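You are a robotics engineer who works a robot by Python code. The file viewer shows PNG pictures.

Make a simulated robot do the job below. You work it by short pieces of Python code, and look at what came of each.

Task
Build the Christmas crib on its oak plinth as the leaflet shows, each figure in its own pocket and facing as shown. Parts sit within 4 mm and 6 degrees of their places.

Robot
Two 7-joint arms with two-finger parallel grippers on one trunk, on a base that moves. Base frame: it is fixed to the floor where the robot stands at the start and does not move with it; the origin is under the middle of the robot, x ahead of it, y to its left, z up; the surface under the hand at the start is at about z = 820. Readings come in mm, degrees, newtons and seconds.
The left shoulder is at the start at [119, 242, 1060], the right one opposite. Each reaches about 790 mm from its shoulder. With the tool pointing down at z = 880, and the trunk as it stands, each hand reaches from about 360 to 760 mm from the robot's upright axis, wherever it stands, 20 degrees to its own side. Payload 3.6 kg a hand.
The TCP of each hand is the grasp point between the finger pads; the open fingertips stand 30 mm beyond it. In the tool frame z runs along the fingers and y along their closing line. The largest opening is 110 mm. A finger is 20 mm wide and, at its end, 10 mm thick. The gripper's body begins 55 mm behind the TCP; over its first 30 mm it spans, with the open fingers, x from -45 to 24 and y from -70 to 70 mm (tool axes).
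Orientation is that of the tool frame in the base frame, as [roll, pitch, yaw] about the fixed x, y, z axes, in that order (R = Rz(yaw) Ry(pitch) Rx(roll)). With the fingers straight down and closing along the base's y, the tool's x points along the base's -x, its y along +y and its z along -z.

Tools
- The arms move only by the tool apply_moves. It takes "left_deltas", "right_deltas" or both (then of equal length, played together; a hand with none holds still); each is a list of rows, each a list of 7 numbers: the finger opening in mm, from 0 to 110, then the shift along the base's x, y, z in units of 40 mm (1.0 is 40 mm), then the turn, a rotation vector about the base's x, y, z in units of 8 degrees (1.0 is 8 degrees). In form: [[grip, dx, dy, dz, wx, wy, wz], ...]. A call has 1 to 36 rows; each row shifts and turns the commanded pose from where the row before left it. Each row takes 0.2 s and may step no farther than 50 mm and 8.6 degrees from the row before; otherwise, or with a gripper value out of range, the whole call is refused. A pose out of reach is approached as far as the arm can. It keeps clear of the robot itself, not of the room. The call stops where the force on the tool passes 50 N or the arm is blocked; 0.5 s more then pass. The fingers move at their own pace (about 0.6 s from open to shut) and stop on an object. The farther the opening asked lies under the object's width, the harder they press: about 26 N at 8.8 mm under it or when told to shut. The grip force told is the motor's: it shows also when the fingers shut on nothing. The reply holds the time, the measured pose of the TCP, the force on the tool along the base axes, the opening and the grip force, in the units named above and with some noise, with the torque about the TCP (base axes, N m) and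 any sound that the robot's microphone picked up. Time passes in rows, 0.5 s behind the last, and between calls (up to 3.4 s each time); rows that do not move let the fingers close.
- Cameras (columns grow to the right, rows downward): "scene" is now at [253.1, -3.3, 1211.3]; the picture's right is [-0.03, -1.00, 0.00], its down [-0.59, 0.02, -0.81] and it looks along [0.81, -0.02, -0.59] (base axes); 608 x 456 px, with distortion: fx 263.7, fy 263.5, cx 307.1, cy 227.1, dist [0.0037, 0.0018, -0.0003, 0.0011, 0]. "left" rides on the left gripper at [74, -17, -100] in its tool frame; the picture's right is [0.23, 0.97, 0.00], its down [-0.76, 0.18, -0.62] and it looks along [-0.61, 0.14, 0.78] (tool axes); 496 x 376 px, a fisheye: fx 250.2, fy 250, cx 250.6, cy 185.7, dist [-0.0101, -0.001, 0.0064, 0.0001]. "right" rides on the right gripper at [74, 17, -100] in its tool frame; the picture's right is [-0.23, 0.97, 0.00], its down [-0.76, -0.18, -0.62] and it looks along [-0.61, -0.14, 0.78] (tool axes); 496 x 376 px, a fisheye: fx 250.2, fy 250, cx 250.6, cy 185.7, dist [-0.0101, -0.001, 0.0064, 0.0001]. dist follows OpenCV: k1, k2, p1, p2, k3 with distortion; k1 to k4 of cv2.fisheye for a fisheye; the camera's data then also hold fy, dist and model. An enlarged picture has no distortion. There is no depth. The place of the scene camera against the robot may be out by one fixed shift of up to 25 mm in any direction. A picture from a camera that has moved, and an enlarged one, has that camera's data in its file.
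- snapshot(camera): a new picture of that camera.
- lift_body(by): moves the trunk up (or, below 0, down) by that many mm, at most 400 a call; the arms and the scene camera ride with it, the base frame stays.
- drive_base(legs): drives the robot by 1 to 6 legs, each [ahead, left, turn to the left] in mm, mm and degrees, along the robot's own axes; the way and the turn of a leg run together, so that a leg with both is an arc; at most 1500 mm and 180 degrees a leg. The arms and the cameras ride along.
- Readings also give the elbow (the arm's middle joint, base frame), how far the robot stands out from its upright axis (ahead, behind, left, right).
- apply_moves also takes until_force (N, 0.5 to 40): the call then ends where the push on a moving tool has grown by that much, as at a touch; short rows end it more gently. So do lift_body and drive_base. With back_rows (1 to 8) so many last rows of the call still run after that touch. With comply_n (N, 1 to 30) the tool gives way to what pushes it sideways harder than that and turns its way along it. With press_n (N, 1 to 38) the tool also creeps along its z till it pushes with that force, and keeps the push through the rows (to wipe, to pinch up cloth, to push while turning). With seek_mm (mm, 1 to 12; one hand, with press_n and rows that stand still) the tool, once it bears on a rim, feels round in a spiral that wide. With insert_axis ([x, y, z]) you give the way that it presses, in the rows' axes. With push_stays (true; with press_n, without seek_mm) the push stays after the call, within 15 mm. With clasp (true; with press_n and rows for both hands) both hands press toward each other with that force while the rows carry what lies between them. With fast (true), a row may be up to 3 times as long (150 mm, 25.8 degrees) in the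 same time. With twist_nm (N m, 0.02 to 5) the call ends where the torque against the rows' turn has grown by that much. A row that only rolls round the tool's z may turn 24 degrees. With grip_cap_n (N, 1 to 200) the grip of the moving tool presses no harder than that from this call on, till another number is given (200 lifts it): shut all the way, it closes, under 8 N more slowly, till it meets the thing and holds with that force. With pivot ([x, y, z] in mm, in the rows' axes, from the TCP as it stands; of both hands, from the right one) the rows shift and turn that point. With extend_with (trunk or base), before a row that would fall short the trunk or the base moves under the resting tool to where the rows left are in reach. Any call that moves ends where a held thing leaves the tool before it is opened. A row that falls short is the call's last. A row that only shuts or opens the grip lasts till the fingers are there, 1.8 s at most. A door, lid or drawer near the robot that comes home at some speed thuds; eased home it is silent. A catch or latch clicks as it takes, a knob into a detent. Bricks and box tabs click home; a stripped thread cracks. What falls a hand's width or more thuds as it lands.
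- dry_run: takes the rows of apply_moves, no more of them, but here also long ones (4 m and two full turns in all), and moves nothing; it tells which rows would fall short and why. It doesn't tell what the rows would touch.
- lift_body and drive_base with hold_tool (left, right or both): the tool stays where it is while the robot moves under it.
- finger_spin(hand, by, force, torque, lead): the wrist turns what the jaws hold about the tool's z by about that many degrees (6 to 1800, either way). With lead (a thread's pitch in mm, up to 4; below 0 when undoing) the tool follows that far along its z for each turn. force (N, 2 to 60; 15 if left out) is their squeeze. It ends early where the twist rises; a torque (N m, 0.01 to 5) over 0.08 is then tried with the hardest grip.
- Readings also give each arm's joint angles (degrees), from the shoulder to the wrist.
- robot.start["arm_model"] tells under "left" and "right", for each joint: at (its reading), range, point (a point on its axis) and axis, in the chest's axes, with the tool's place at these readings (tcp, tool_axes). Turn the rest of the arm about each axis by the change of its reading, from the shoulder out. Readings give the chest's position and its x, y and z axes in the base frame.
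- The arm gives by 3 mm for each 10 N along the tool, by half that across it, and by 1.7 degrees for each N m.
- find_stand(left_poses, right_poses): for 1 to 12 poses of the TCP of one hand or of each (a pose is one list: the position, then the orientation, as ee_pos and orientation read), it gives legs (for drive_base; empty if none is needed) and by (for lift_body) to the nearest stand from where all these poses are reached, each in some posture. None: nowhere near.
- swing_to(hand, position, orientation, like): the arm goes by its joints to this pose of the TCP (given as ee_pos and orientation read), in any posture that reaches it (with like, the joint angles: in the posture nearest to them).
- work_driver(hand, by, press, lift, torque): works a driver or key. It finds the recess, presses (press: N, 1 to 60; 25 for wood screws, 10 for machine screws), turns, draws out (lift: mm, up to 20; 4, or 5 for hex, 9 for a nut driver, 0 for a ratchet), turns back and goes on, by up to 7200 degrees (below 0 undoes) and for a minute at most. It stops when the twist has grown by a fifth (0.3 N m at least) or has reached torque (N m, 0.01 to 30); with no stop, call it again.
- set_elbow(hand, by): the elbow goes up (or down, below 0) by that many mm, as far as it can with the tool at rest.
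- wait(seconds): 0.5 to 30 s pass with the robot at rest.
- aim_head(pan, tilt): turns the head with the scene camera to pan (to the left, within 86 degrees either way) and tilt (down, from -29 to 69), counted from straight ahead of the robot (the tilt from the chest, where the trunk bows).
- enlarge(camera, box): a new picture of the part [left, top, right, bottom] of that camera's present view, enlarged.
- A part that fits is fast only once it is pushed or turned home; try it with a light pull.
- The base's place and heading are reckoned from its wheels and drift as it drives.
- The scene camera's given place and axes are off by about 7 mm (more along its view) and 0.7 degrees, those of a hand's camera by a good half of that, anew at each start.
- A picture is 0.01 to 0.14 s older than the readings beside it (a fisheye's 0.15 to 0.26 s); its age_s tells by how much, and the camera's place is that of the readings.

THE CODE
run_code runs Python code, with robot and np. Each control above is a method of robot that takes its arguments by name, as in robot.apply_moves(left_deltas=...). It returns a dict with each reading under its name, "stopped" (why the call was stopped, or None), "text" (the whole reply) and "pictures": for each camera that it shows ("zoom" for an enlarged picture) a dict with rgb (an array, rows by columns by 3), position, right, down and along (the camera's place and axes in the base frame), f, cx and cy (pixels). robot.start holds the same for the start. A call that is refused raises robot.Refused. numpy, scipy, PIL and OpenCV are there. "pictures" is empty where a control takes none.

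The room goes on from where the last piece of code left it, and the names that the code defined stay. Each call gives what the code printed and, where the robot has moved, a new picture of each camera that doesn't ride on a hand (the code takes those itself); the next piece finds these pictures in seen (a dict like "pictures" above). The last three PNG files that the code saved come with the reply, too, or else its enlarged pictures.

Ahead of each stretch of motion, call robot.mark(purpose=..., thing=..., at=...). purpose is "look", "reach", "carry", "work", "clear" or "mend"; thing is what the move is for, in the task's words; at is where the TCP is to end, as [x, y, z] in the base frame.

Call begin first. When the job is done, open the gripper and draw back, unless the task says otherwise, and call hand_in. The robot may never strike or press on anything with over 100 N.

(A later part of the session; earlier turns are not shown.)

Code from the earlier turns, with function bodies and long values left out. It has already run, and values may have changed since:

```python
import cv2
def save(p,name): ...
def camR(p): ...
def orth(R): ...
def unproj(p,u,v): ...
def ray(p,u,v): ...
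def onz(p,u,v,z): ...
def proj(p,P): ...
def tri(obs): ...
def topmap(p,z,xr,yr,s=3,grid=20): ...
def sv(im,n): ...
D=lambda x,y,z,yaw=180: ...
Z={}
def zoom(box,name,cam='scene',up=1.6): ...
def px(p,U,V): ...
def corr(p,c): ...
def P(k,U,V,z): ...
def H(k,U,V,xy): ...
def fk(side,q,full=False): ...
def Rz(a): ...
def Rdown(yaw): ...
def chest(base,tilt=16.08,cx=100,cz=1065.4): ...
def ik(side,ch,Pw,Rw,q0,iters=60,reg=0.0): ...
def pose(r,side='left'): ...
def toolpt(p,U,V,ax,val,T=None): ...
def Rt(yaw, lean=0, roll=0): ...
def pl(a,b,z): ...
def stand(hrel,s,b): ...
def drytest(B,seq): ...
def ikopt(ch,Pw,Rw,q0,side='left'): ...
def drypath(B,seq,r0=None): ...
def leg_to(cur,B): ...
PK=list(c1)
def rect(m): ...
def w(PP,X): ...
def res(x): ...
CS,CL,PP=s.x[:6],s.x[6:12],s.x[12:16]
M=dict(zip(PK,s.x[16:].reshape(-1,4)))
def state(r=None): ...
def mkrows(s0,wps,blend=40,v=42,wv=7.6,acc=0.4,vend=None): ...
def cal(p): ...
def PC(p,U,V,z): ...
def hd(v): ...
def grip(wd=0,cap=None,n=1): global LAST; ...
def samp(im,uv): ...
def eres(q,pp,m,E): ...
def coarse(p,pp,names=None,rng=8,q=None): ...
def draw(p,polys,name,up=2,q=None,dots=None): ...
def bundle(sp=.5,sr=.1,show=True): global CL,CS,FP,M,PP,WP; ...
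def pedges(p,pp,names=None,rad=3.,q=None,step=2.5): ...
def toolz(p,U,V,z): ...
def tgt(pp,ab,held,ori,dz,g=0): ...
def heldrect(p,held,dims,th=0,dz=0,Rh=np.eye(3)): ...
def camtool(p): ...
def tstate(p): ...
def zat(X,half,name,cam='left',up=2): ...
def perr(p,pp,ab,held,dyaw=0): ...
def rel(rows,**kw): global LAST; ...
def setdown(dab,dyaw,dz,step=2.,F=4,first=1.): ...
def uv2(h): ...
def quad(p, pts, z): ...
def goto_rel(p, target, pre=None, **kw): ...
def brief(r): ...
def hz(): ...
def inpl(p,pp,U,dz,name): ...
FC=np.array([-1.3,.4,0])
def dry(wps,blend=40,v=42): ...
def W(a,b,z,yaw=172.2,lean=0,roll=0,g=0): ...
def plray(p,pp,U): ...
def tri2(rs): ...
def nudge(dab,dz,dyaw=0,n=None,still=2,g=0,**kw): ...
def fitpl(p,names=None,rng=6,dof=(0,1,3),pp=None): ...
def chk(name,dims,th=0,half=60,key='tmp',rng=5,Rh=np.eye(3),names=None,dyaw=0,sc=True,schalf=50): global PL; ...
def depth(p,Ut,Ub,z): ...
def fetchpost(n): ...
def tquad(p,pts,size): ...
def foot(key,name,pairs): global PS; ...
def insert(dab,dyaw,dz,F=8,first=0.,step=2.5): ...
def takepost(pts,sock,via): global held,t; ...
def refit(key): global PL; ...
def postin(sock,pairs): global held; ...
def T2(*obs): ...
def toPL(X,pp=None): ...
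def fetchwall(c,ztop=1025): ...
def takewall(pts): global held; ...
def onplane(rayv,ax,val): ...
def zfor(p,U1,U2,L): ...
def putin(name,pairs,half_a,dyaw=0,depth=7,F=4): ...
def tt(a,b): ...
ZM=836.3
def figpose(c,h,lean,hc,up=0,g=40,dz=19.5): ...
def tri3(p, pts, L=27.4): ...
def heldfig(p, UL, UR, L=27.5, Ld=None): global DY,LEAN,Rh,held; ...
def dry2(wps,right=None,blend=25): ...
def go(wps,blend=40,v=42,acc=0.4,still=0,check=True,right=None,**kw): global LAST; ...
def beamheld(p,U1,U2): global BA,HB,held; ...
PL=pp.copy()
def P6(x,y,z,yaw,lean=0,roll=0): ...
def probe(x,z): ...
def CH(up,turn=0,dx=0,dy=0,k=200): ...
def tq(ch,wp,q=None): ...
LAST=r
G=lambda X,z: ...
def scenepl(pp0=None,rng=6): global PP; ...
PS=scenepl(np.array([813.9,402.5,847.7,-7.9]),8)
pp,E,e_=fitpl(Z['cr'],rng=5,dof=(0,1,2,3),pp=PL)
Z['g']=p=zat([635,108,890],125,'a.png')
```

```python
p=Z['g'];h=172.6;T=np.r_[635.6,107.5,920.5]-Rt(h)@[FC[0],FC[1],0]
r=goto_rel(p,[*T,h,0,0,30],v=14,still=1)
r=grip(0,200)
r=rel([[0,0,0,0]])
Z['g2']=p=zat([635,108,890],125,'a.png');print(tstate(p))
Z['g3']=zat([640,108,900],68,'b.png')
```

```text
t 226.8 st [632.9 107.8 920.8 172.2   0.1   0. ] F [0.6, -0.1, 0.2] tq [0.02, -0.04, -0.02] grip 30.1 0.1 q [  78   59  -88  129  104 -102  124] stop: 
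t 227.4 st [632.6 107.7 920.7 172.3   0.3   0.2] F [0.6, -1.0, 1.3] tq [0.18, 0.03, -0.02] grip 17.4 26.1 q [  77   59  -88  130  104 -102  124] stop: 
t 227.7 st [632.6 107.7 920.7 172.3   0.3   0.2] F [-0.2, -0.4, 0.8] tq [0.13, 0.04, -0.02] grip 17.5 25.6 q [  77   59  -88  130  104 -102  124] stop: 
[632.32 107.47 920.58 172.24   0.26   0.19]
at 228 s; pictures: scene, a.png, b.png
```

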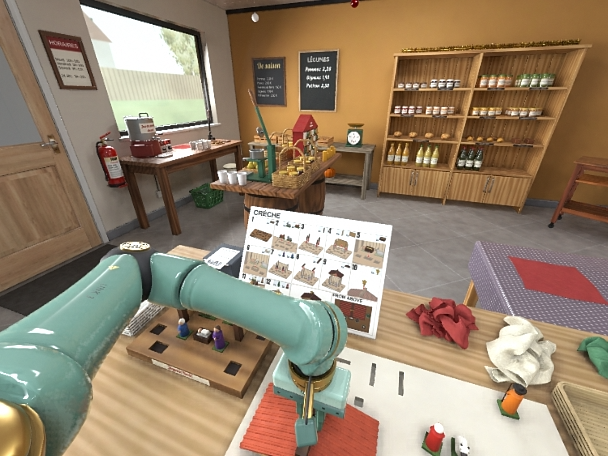

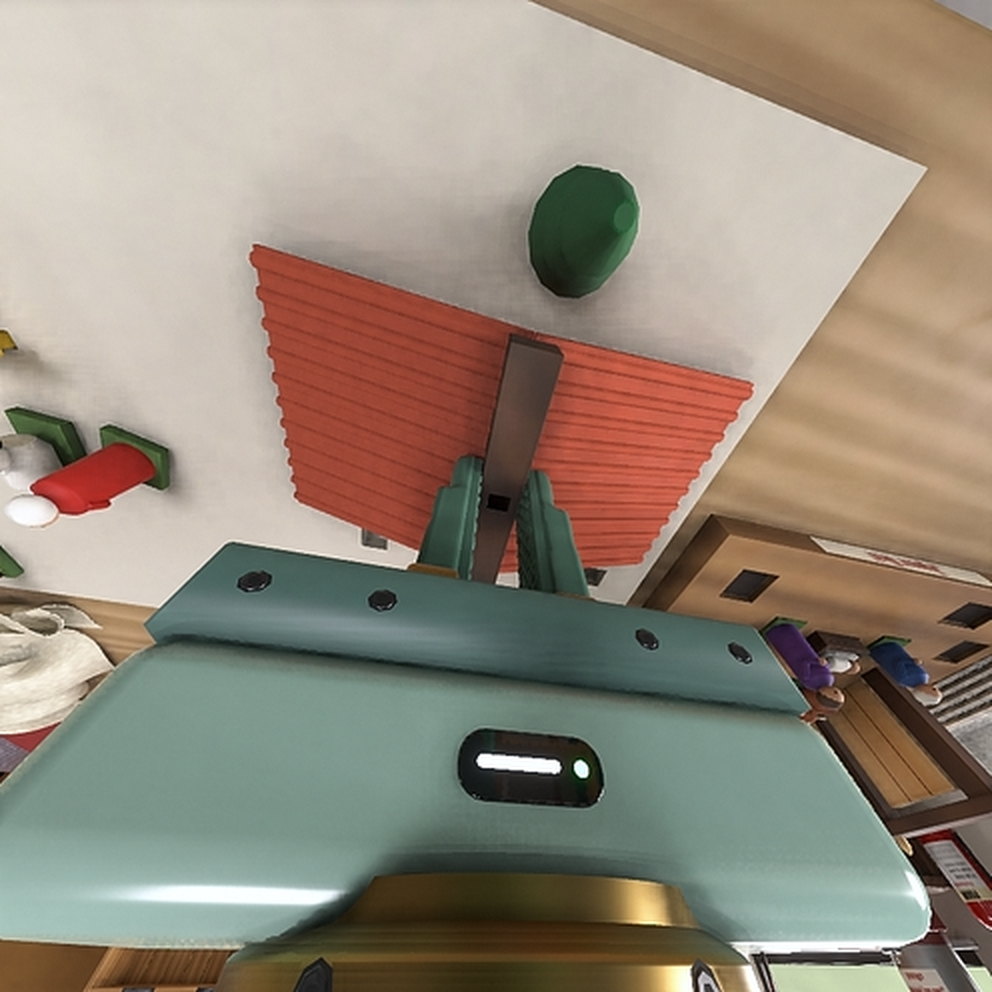

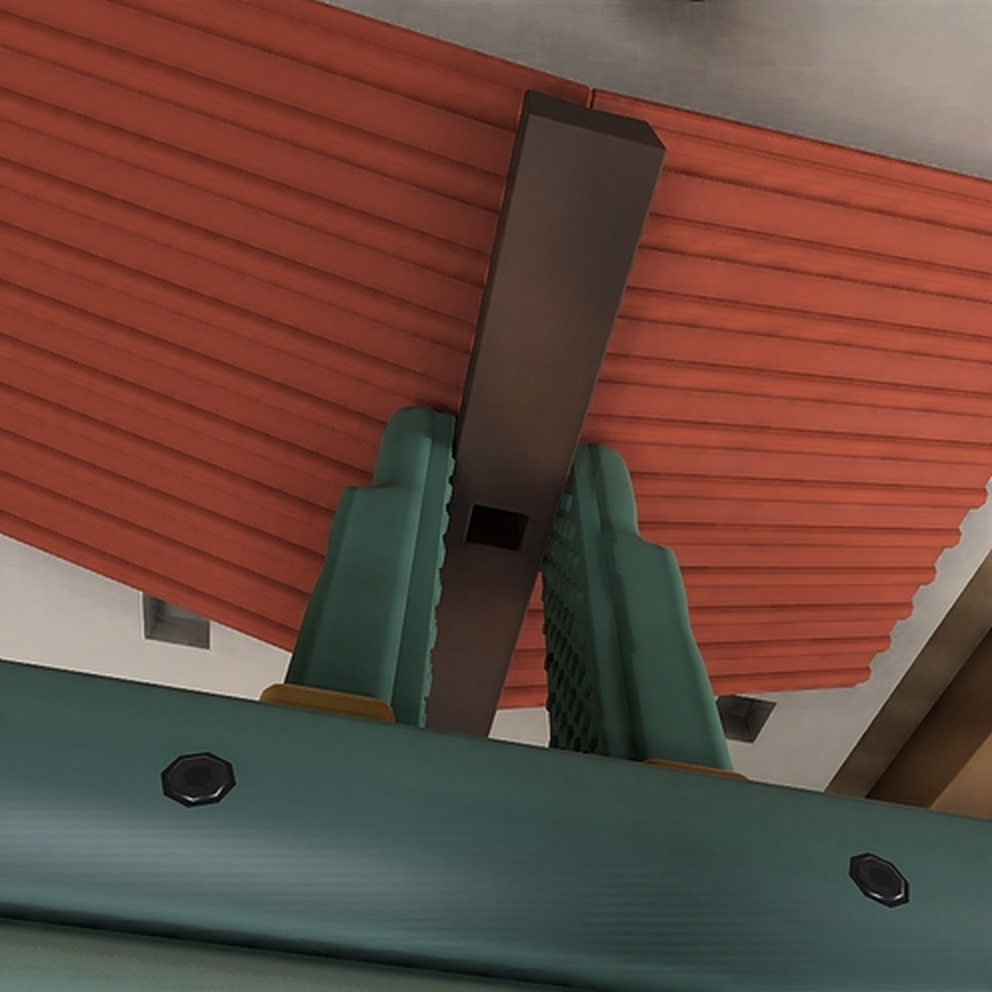

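```python
print('hole',T2(('g1',502,500),('g3',497.5,527.5)))
for a,b in (((512,339),(511,340)),((569,352),(564,353)),((219,240),(253,244)),((793,399),(752,383)),((671,625),(642,563)),((258,548),(297,500))): print(T2(('g',*a),('g2',*b)))
print('tree',T2(('g',622,192),('g2',624,213)))
p=Z['g3'];zt=904.5
Hh=PC(p,497.5,527.5,zt);T,R=p['tool'];heldtop=R.T@(Hh-T);print(Hh,heldtop)
c,h=quad(Z['g2'],[(253,244),(752,383),(642,563),(297,500)],850)
held=R.T@(np.r_[Hh[:2],ZM]-T);print(held)
PL=np.array([817,404.5,847.5,-7.85])
e=tgt(PL,[39.8,-0.4],held,(172.15,0.25,0.2),972-PL[2]);print(np.round(e,1))
wps=[[640,107,1000,172.2,0.25,0.2,0],[700,150,1078,172.2,0.25,0.2,0],[*e[:2],1072,*e[3:]],e]
print(dry(wps,blend=[40,50,12],v=32))
```

```text
hole (array([636.96, 107.51, 901.84]), [0.2, 0.2])
(array([578.28, 106.49, 895.61]), [0.2, 0.2])
(array([579.66, 123.63, 900.43]), [0.0, 0.0])
(array([561.86,   3.53, 848.13]), [0.2, 0.2])
(array([594.  , 235.08, 833.36]), [0.1, 0.1])
(array([711.91, 214.41, 845.22]), [0.2, 0.2])
(array([680.55, -13.2 , 847.65]), [0.6, 0.6])
tree (array([550.04, 125.06, 932.68]), [0.2, 0.2])
[635.32 107.19 904.5 ] [-2.94  0.17 16.09]
centre [634.8  106.92 850.  ] yaw 172.58 (np.float64(173.0), np.float64(172.5)) len 117.7 wid 223.35
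[-2.63  0.4  84.29]
[ 853.4  399.  1056.3  172.2    0.2    0.2    0. ]
every row is in reach
at 228 s; pictures: scene
```

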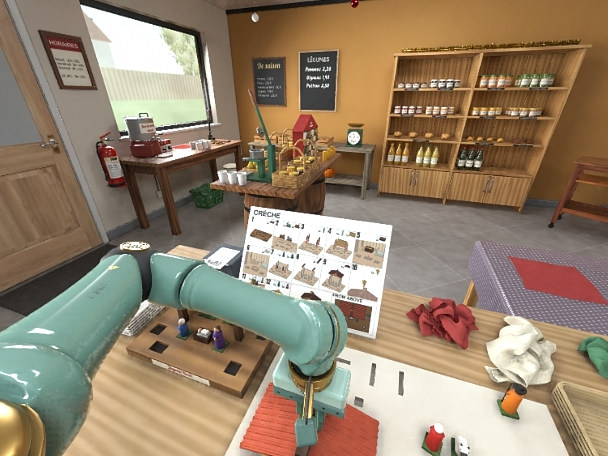

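```python
robot.mark(purpose='carry',thing='roof',at=[float(e[0]),float(e[1]),1040.])
r=go(wps,blend=[40,50,12],v=32,still=3)
Z['h']=p=zat(w(PL,[0,0,130]),150,'a.png');print(tstate(p),LAST.get('left_mean force'))
Z['h3']=zat(w(PL,[35,0,190]),68,'c.png')
Z['hs']=zat(w(PP,[20,0,125]),150,'b.png','scene')
```

```text
t 232.0 st [ 855.2  400.5 1054.9  172.3    0.4    0.5] F [0.0, -0.1, -3.4] tq [-0.01, -0.03, -0.03] grip 17.5 26.0 q [  91   84  -76   81  129 -120   59] stop: 
[ 855.42  400.51 1055.47  172.36    0.29    0.37] [0.19, 0.02, -3.1]
at 232 s; pictures: scene, a.png, c.png, b.png
```

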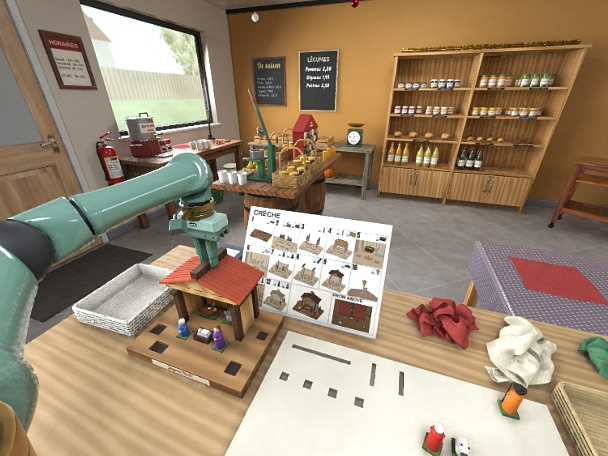

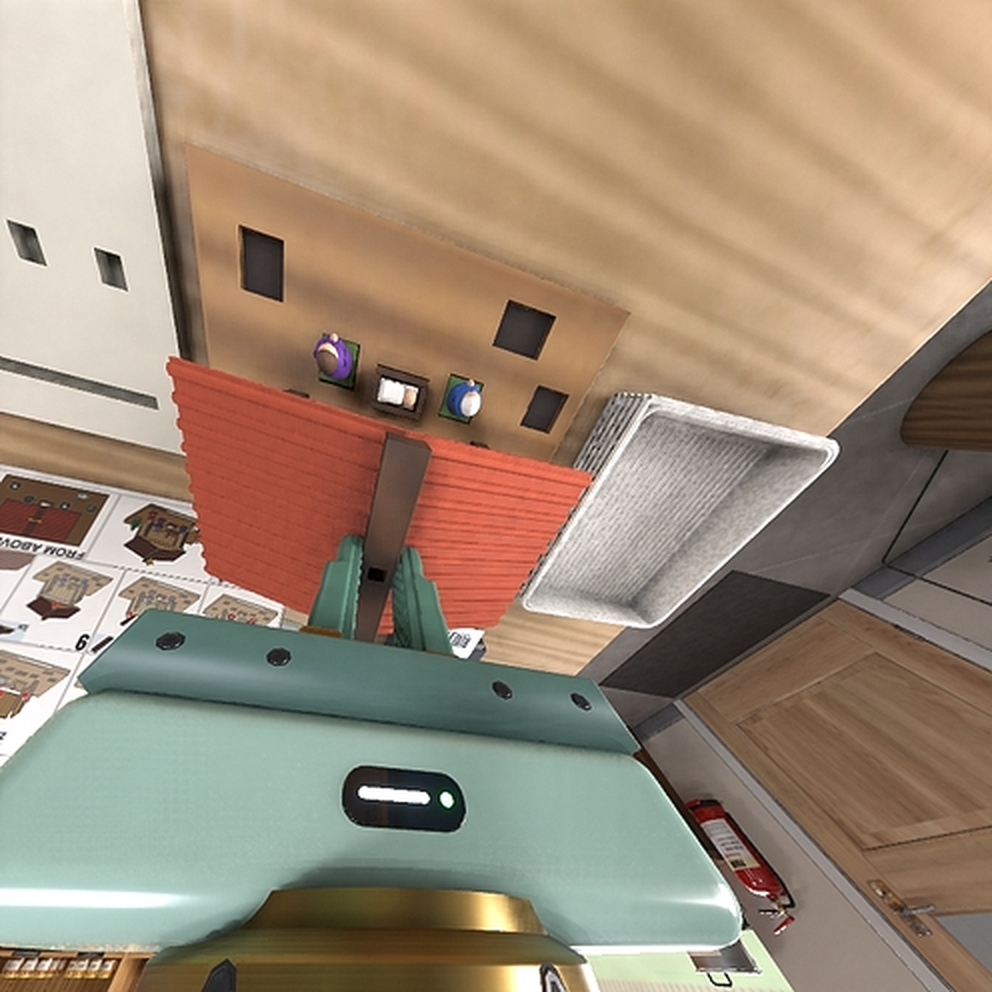

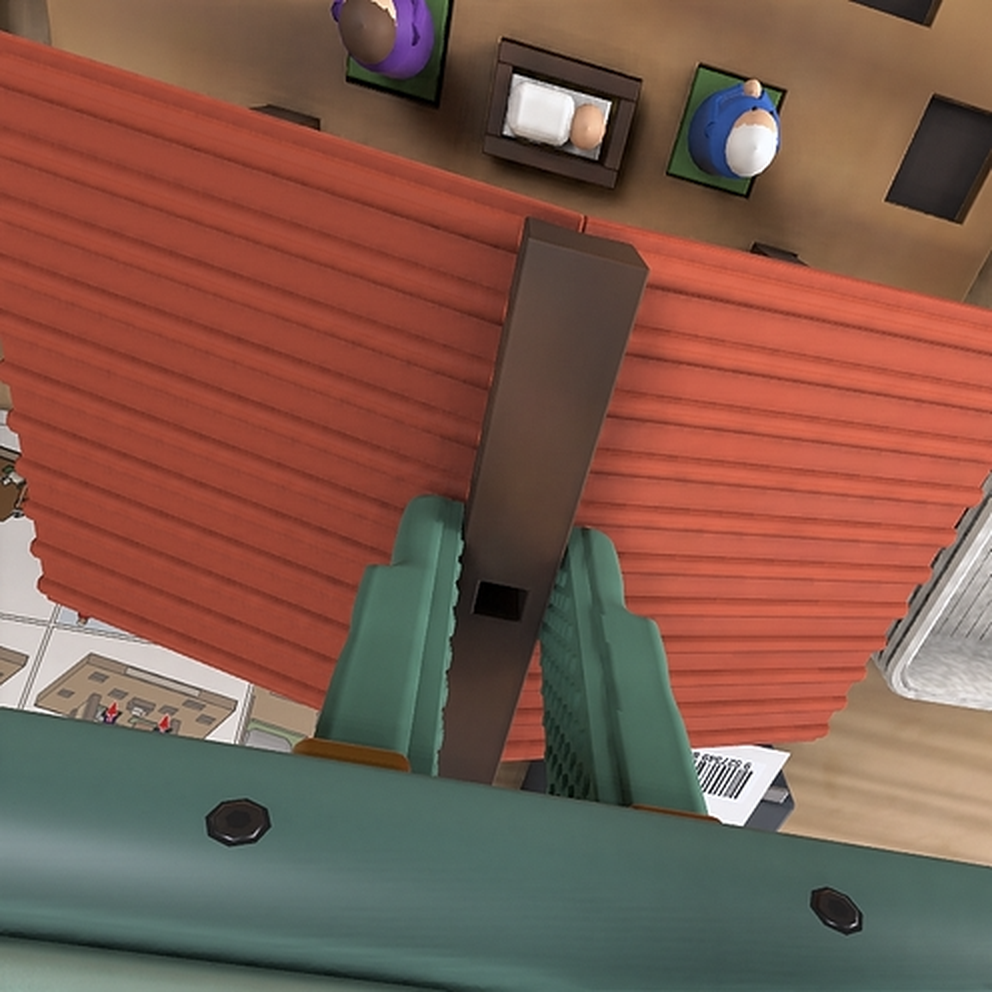

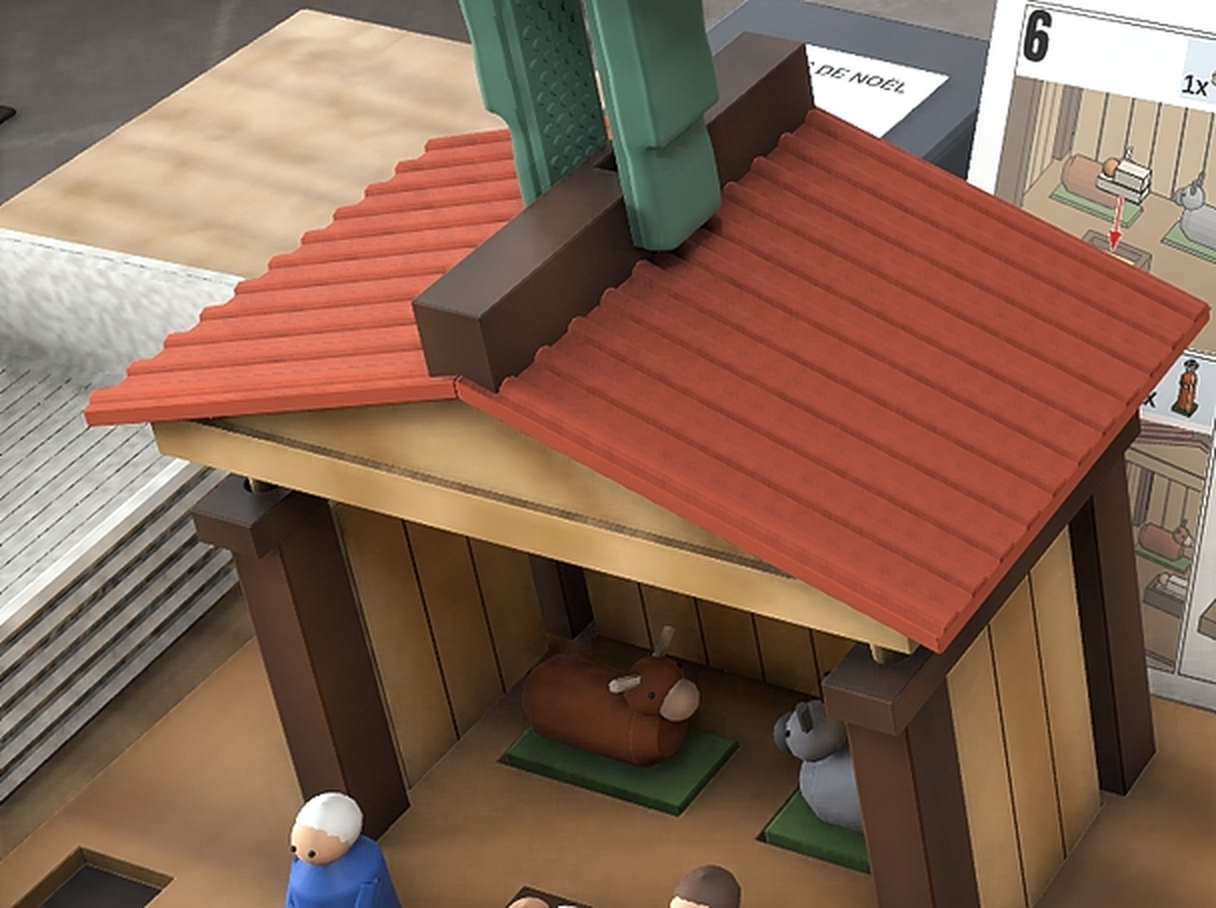

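```python
pw=zat(w(PL,[-50,0,0]),160,None);pp,E,e_=fitpl(pw,names=[n for n in PK if n in('sheep','shep','red','mary','joseph','manger')] or None,rng=5,dof=(0,1,2,3),pp=PL);print(PK,pp,len(E),e_)
draw(pw,[(w(pp,rect(M[n])),(0,255,255)) for n in PK],'a.png',dots=E)
PS=scenepl()
for k,Uh,Us in (('h3',(526,236),(479,319)),('h3',(648,271),(413,302)),('h3',(583,215),(457,378)),('h',(593,477),(85,411)),('h',(168,357),(938,641))):
    print(tri2([plray(Z[k],pp,Uh),plray(Z['hs'],PS,Us)]))
p=Z['h3'];T,R=p['tool'];Hh=toolz(p,500,601,heldtop[2]);print('hole tool',Hh,'in PL',toPL(R@Hh+T,pp),'bottom',toPL(R@held+T,pp))
zt=toPL(R@Hh+T,pp)[2]
for U in ((413,302),(479,319),(744,32),(805,44)): print(onplane(plray(Z['hs'],PS,U),2,zt))
```

```text
['sheep', 'shep', 'mary', 'manger', 'jos', 'red', 'tree', 'ox', 'donk', 'pFL', 'pFR', 'pBL', 'pBR', 'wL', 'wR', 'wB'] [818.26 405.52 849.37  -7.87] 68 0.15666909826801534
scene wide [812.31 402.78 849.6   -7.93] 234 0.19
(array([-16.44,  -9.31, 190.03]), np.float64(0.09100200303729031))
(array([-16.04,   8.08, 189.64]), np.float64(0.3478639043416816))
(array([-18.67,  -1.35, 174.31]), np.float64(0.5952619375265656))
(array([-17.84, 110.93, 135.29]), np.float64(0.5116138792699207))
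(array([ -17.92, -111.8 ,  136.72]), np.float64(0.25526061505509506))
hole tool [-2.97 -0.04 16.09] in PL [ 40.55  -0.   190.02] bottom [ 40.56  -0.01 121.82]
[-16.19   7.39 190.02]
[-16.35  -9.35 190.02]
[ 97.23   7.62 190.02]
[ 97.44  -9.4  190.02]
at 232 s; pictures: a.png
```

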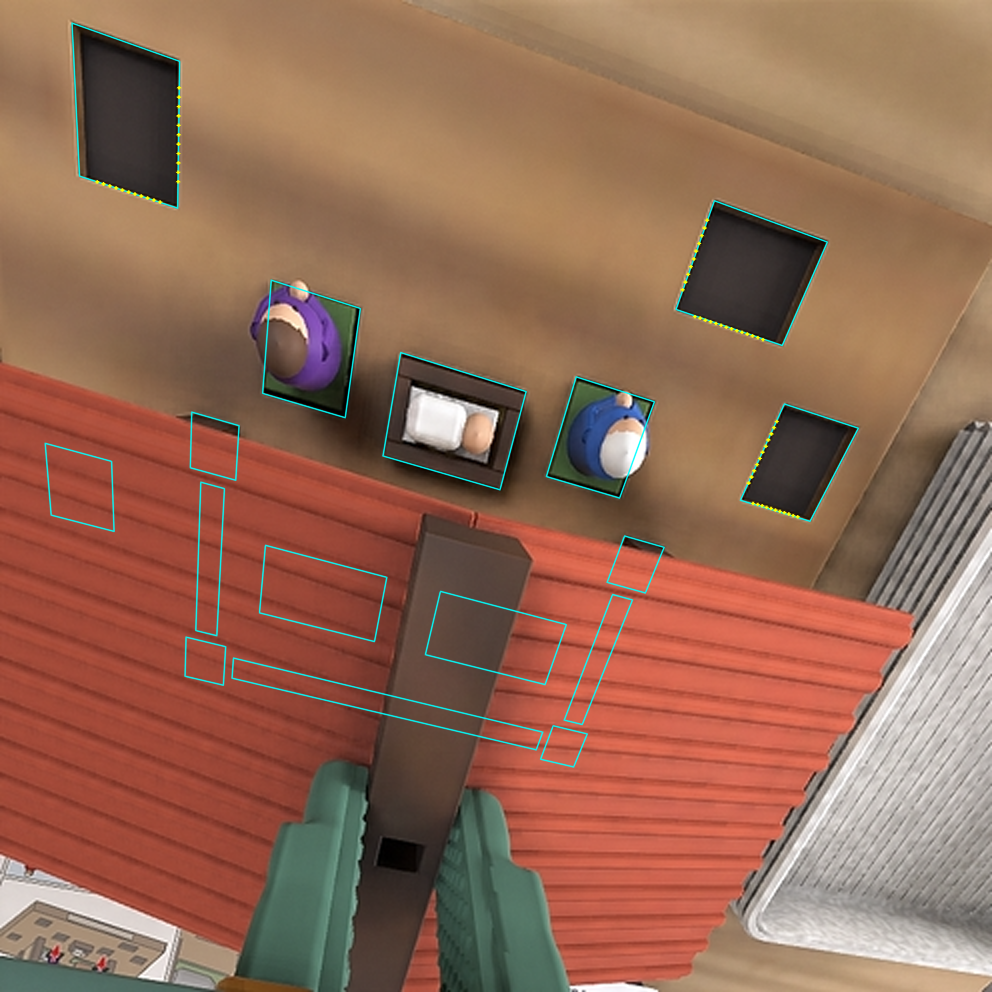

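```python
PL=pp.copy()
r=insert([-0.6,-0.1],0,17,F=7,first=0.,step=2)
Z['h3']=zat(w(PL,[35,0,180]),68,'a.png')
Z['hs']=zat(w(PP,[20,0,115]),150,'b.png','scene')
```

```text
t 234.6 st [ 853.6  400.4 1040.8  172.4    0.3    0.2] F [1.0, 0.3, 1.0] tq [-0.04, -0.02, 0.02] grip 17.5 26.0 q [  89   84  -76   81  127 -116   57] stop: 
sank 14.2
at 235 s; pictures: scene, a.png, b.png
```

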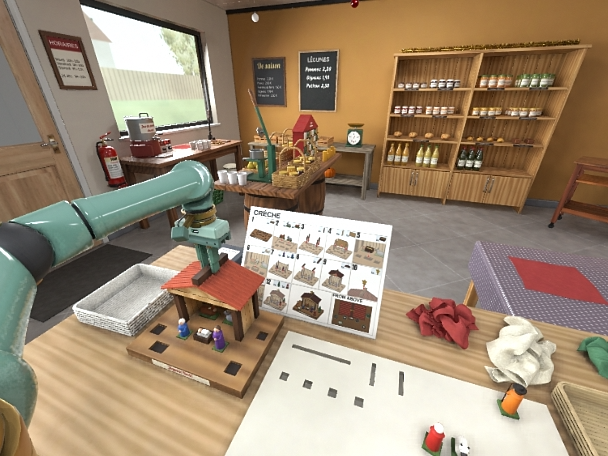

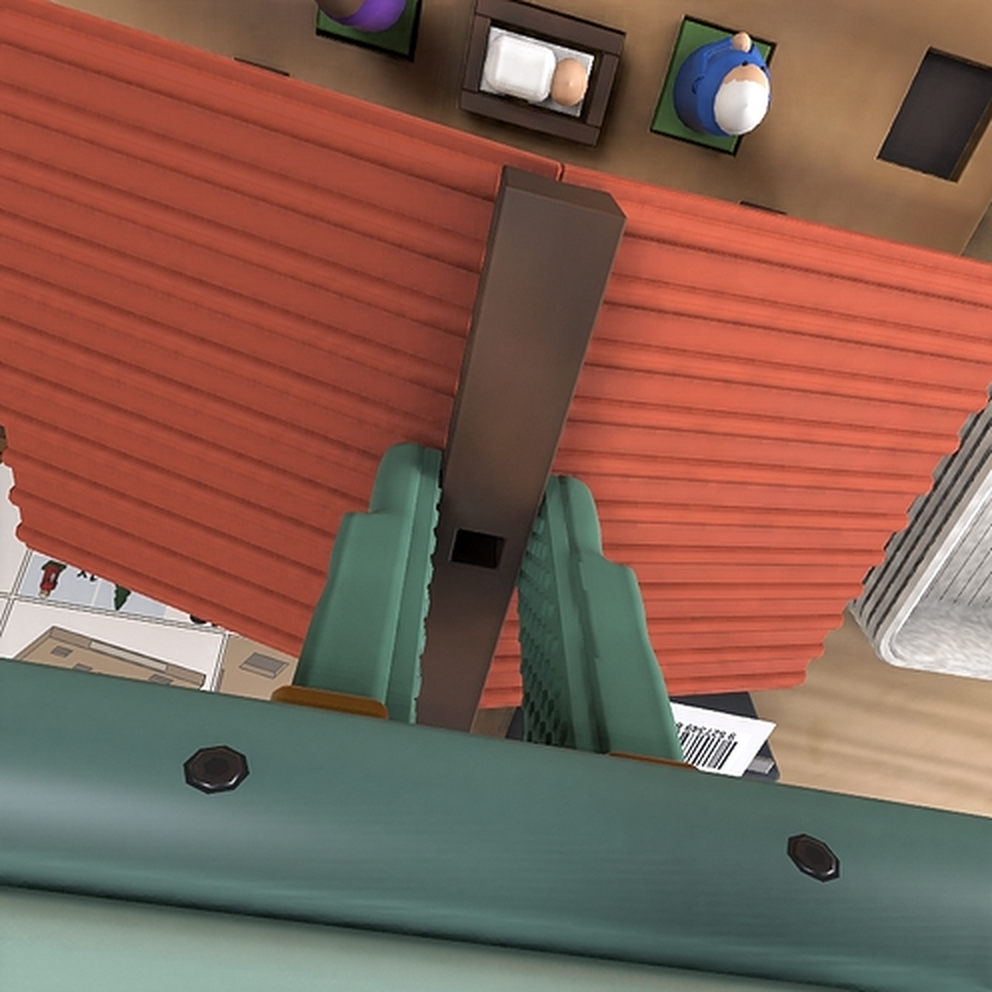

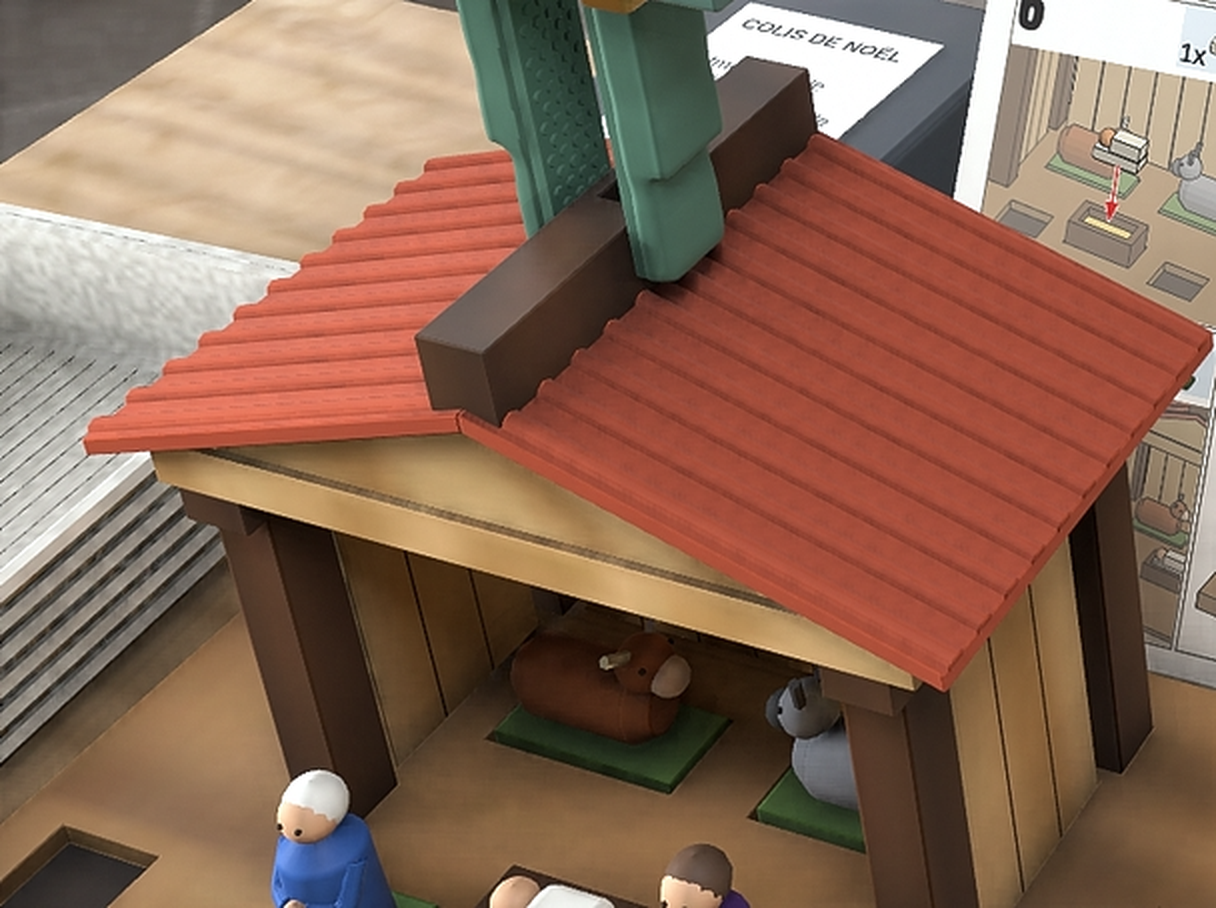

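```python
s=state()
wps=[[s[0],s[1],1075,172,0,0,30],W(0,-170,1060,150,g=30),[620,-100,985,88,0,0,30],[598,-134,935,82,0,0,30]]
t=dry(wps,blend=[16,60,40]);print(t)
if 'every' in t:
    robot.mark(purpose='clear',thing='roof',at=[float(s[0]),float(s[1]),1075.])
    grip(30)
    robot.mark(purpose='reach',thing='star',at=[598,-134,896])
    r=go(wps,blend=[16,60,40],still=2)
    Z['g']=p=zat([597,-135,865],45,'a.png');print(tstate(p))
    Z['gw']=zat([640,-140,865],120,'b.png')
```

```text
every row is in reach
t 235.2 st [ 851.4  398.8 1039.9  172.4    0.3    0.2] F [-0.5, -0.2, 0.7] tq [0.0, 0.01, -0.02] grip 29.6 0.1 q [  89   84  -77   82  127 -116   57] stop: 
t 239.3 st [ 598.  -134.7  933.7   81.9   -0.3    0.2] F [0.4, -0.9, -0.4] tq [0.04, 0.01, -0.02] grip 29.6 0.0 q [  80   12  -83   92  111 -115   47] stop: 
[ 598.26 -133.08  932.33   81.9    -0.25    0.17]
at 239 s; pictures: scene, a.png, b.png
```

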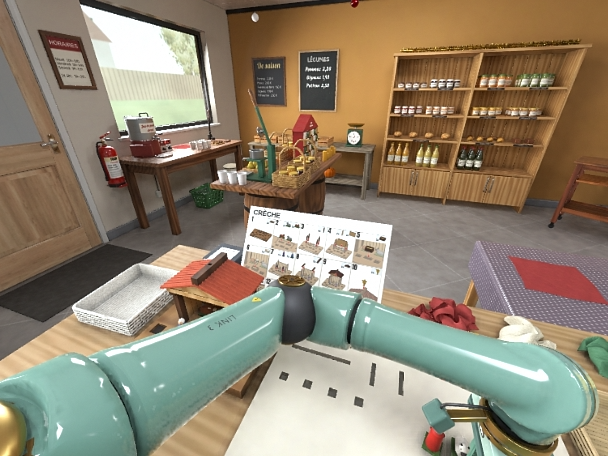

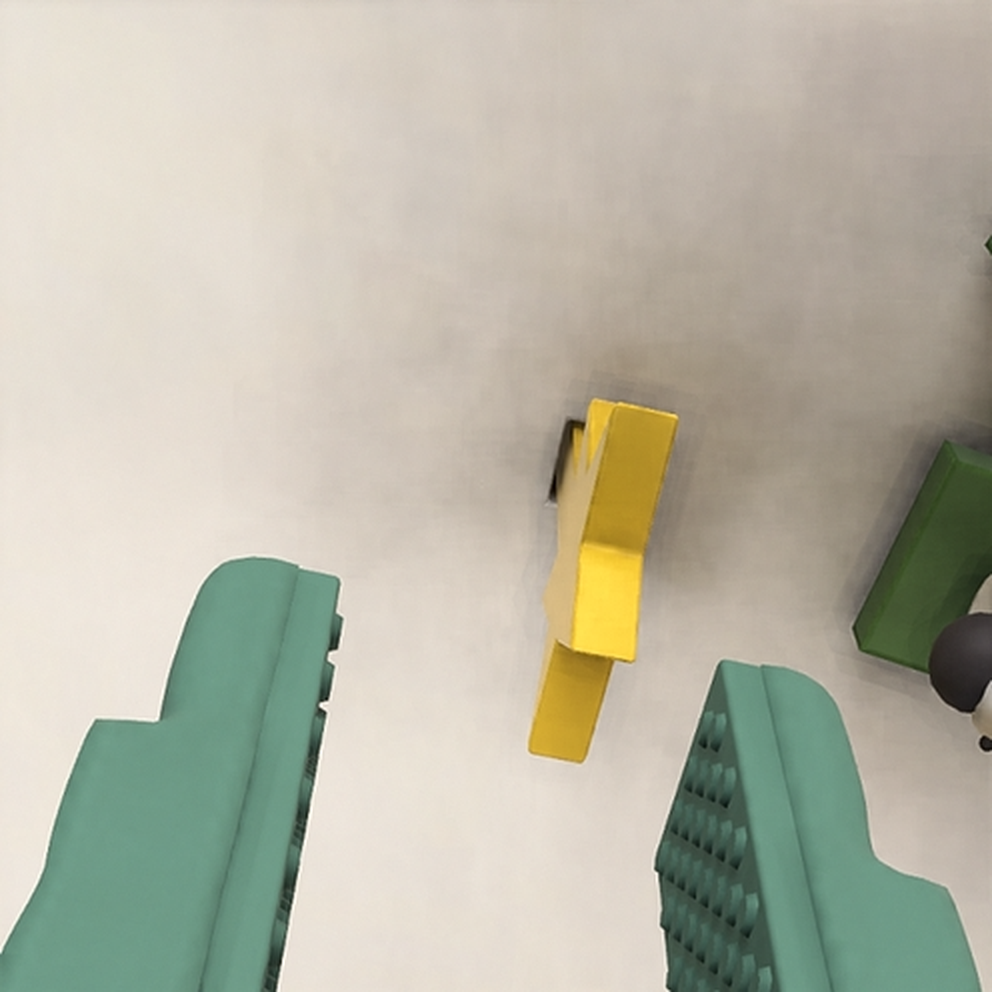

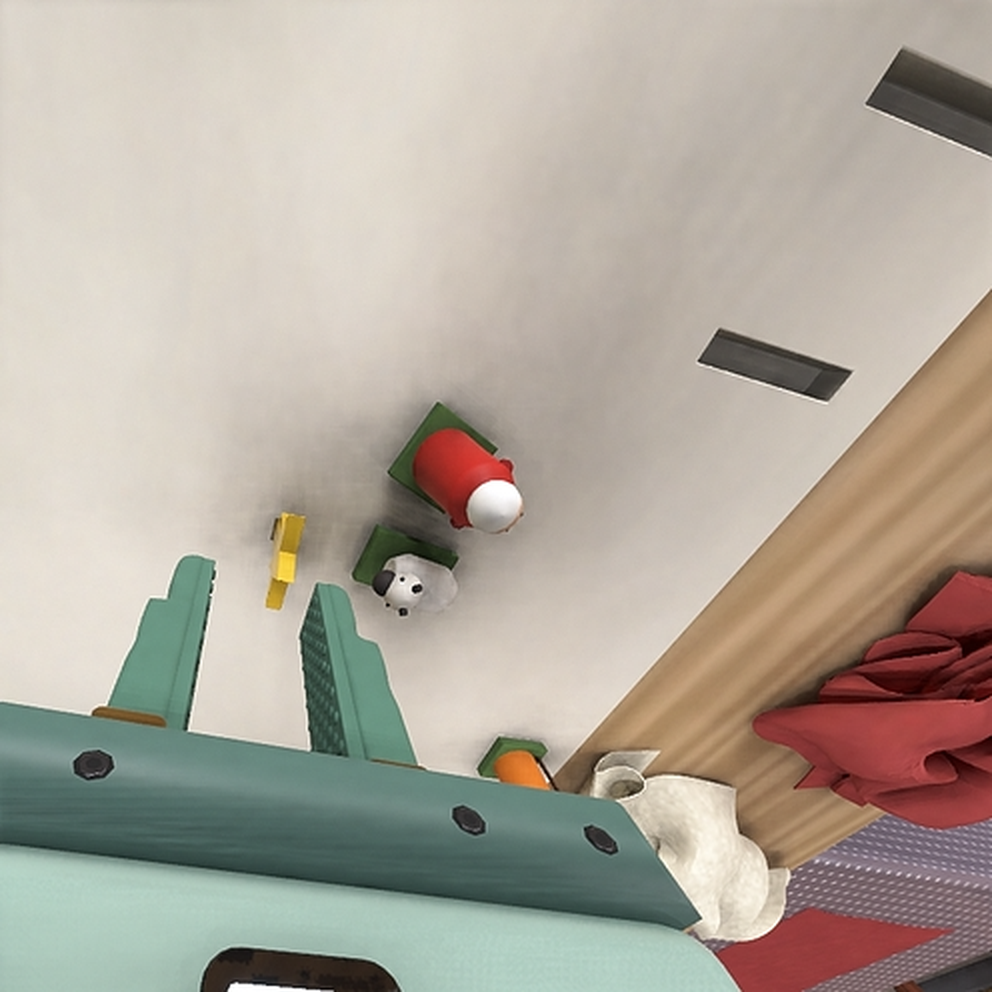

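```python
print(T2(('g',616,404),('redA',210,181)),T2(('g',677,415),('redA',251,253)))
print('low',T2(('g',592,399),('redA',333,177)))
for z in (879,881,883): c,h=quad(p,[(616,404),(677,415),(583,763),(529,752)],z)
for z in (892,894,896): print(PC(p,604,655.5,z))
print('hole',PC(p,567,419,ZM),PC(p,546,503,ZM))
Z['shpA']=zat([662,-135,860],55,'a.png')
```

```text
(array([ 605.28, -117.38,  872.96]), [1.0, 1.0]) (array([ 612.29, -117.28,  874.13]), [0.5, 0.5])
low (array([ 605.91, -123.9 ,  851.62]), [0.6, 0.6])
centre [ 606.25 -132.92  879.  ] yaw 82.54 (np.float64(82.5), np.float64(83.5)) len 35.16 wid 5.48
centre [ 606.1  -132.04  881.  ] yaw 82.54 (np.float64(82.5), np.float64(83.5)) len 34.72 wid 5.41
centre [ 605.94 -131.16  883.  ] yaw 82.54 (np.float64(82.5), np.float64(83.5)) len 34.27 wid 5.34
[ 606.37 -132.76  892.  ]
[ 606.2 -131.8  894. ]
[ 606.03 -130.84  896.  ]
hole [ 603.74 -131.46  836.3 ] [ 602.3  -141.23  836.3 ]
at 239 s; pictures: a.png
```

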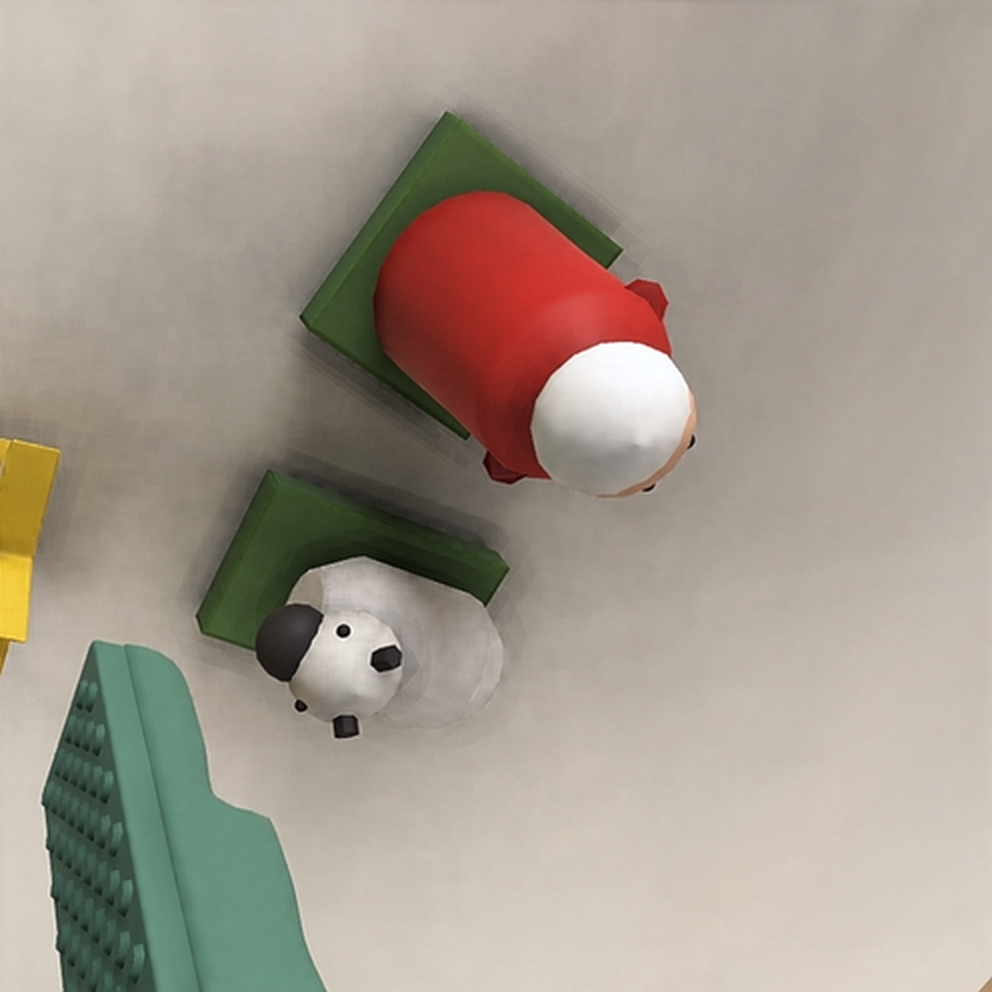

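```python
h=82.5;T=np.r_[606.7,-136.2,886]-Rt(h)@[FC[0],FC[1],0]
r=goto_rel(p,[*T,h,0,0,20],pre=[T[0],T[1],918,h,0,0,22],v=18,blend=10,still=1)
print(hz())
r=grip(0,200)
r=rel([[0,0,0,0]])
Z['g2']=p=zat([606,-136,860],40,'a.png');print(tstate(p))
```

```text
t 240.9 st [ 608.2 -134.5  886.7   82.5    0.    -0.3] F [-0.2, 0.9, -0.9] tq [0.0, -0.02, 0.0] grip 19.9 0.1 q [  74   12  -84   88  102 -110   42] stop: 
[ 607.51 -136.29  886.44]
t 241.7 st [ 607.7 -134.9  887.2   82.4    0.    -0.3] F [0.3, -1.6, -0.5] tq [-0.08, 0.01, -0.02] grip 5.8 26.2 q [  74   12  -84   88  102 -110   42] stop: 
t 242.0 st [ 607.7 -134.7  887.2   82.4    0.1   -0.3] F [-0.8, -0.8, 0.9] tq [-0.03, -0.01, 0.0] grip 5.8 26.3 q [  74   12  -84   88  102 -110   42] stop: 
[ 607.36 -135.81  887.49   82.37    0.09   -0.27]
at 242 s; pictures: scene, a.png
```

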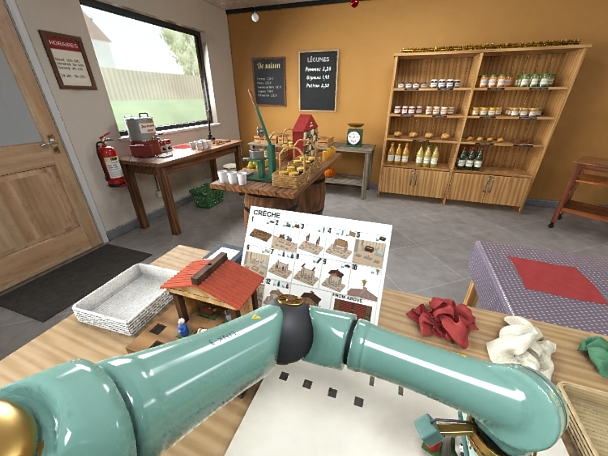

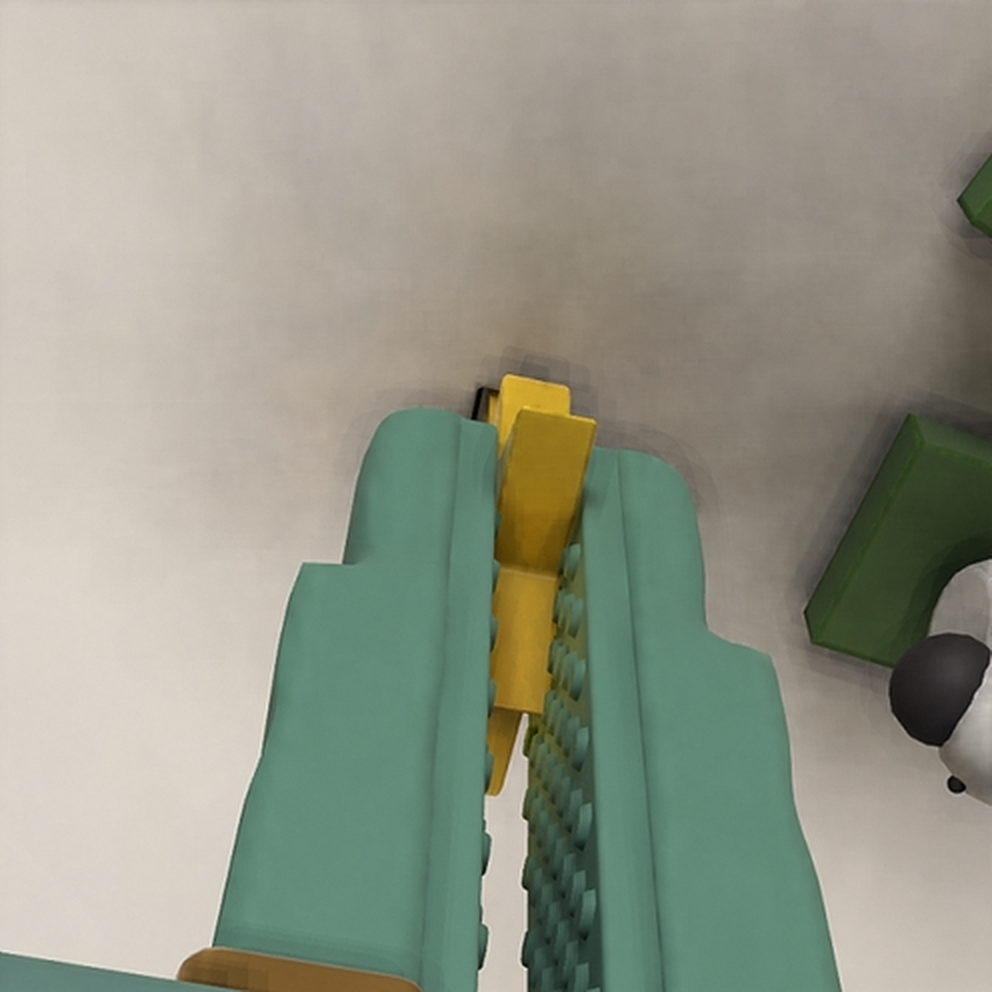

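```python
T,R=p['tool'];hh=np.array([PC(p,477,386,ZM)]);print('mat hole corner in tool',R.T@(hh[0]-T))
print('arm tip',toolz(p,520,409,14.5),toolz(p,596,420,14.5),'low',toolz(p,505,375,36.5),toolz(p,570,387,36.5))
held=np.array([-1.3,0.3,66.])
e=tgt(PL,[39.9,-0.5],held,(82.1,0.1,-0.25),176+5);print(np.round(e,1))
s=state()
wps=[[s[0],s[1],985,82.3,0,-0.2,0],W(10,-200,1108,82.1),[*e[:2],1110,*e[3:]],e]
robot.mark(purpose='carry',thing='star',at=[float(e[0]),float(e[1]),1075.])
r=go(wps,blend=[50,70,11],still=3)
if r:
    Z['h']=p=zat(w(PL,[40,0,190]),40,'a.png');print(tstate(p))
    Z['hs']=zat(w(PP,[40,0,195]),60,'b.png','scene')
    Z['hw']=zat(w(PL,[40,0,176]),90,'c.png')
```

```text
mat hole corner in tool [ 1.92 -4.6  51.17]
arm tip [16.72 -3.34 14.5 ] [17.16  2.46 14.5 ] low [ 9.82 -3.31 36.5 ] [10.03  2.54 36.5 ]
[ 857.3  401.  1096.4   82.1    0.1   -0.2    0. ]
t 246.5 st [ 859.3  399.5 1097.2   82.5    0.3   -0.1] F [-0.9, 0.9, 0.0] tq [0.0, -0.01, -0.01] grip 5.8 25.9 q [  89   81  -65   78  136 -135  -23] stop: 
[ 857.68  401.77 1096.33   82.32    0.24   -0.05]
at 247 s; pictures: scene, a.png, b.png, c.png
```

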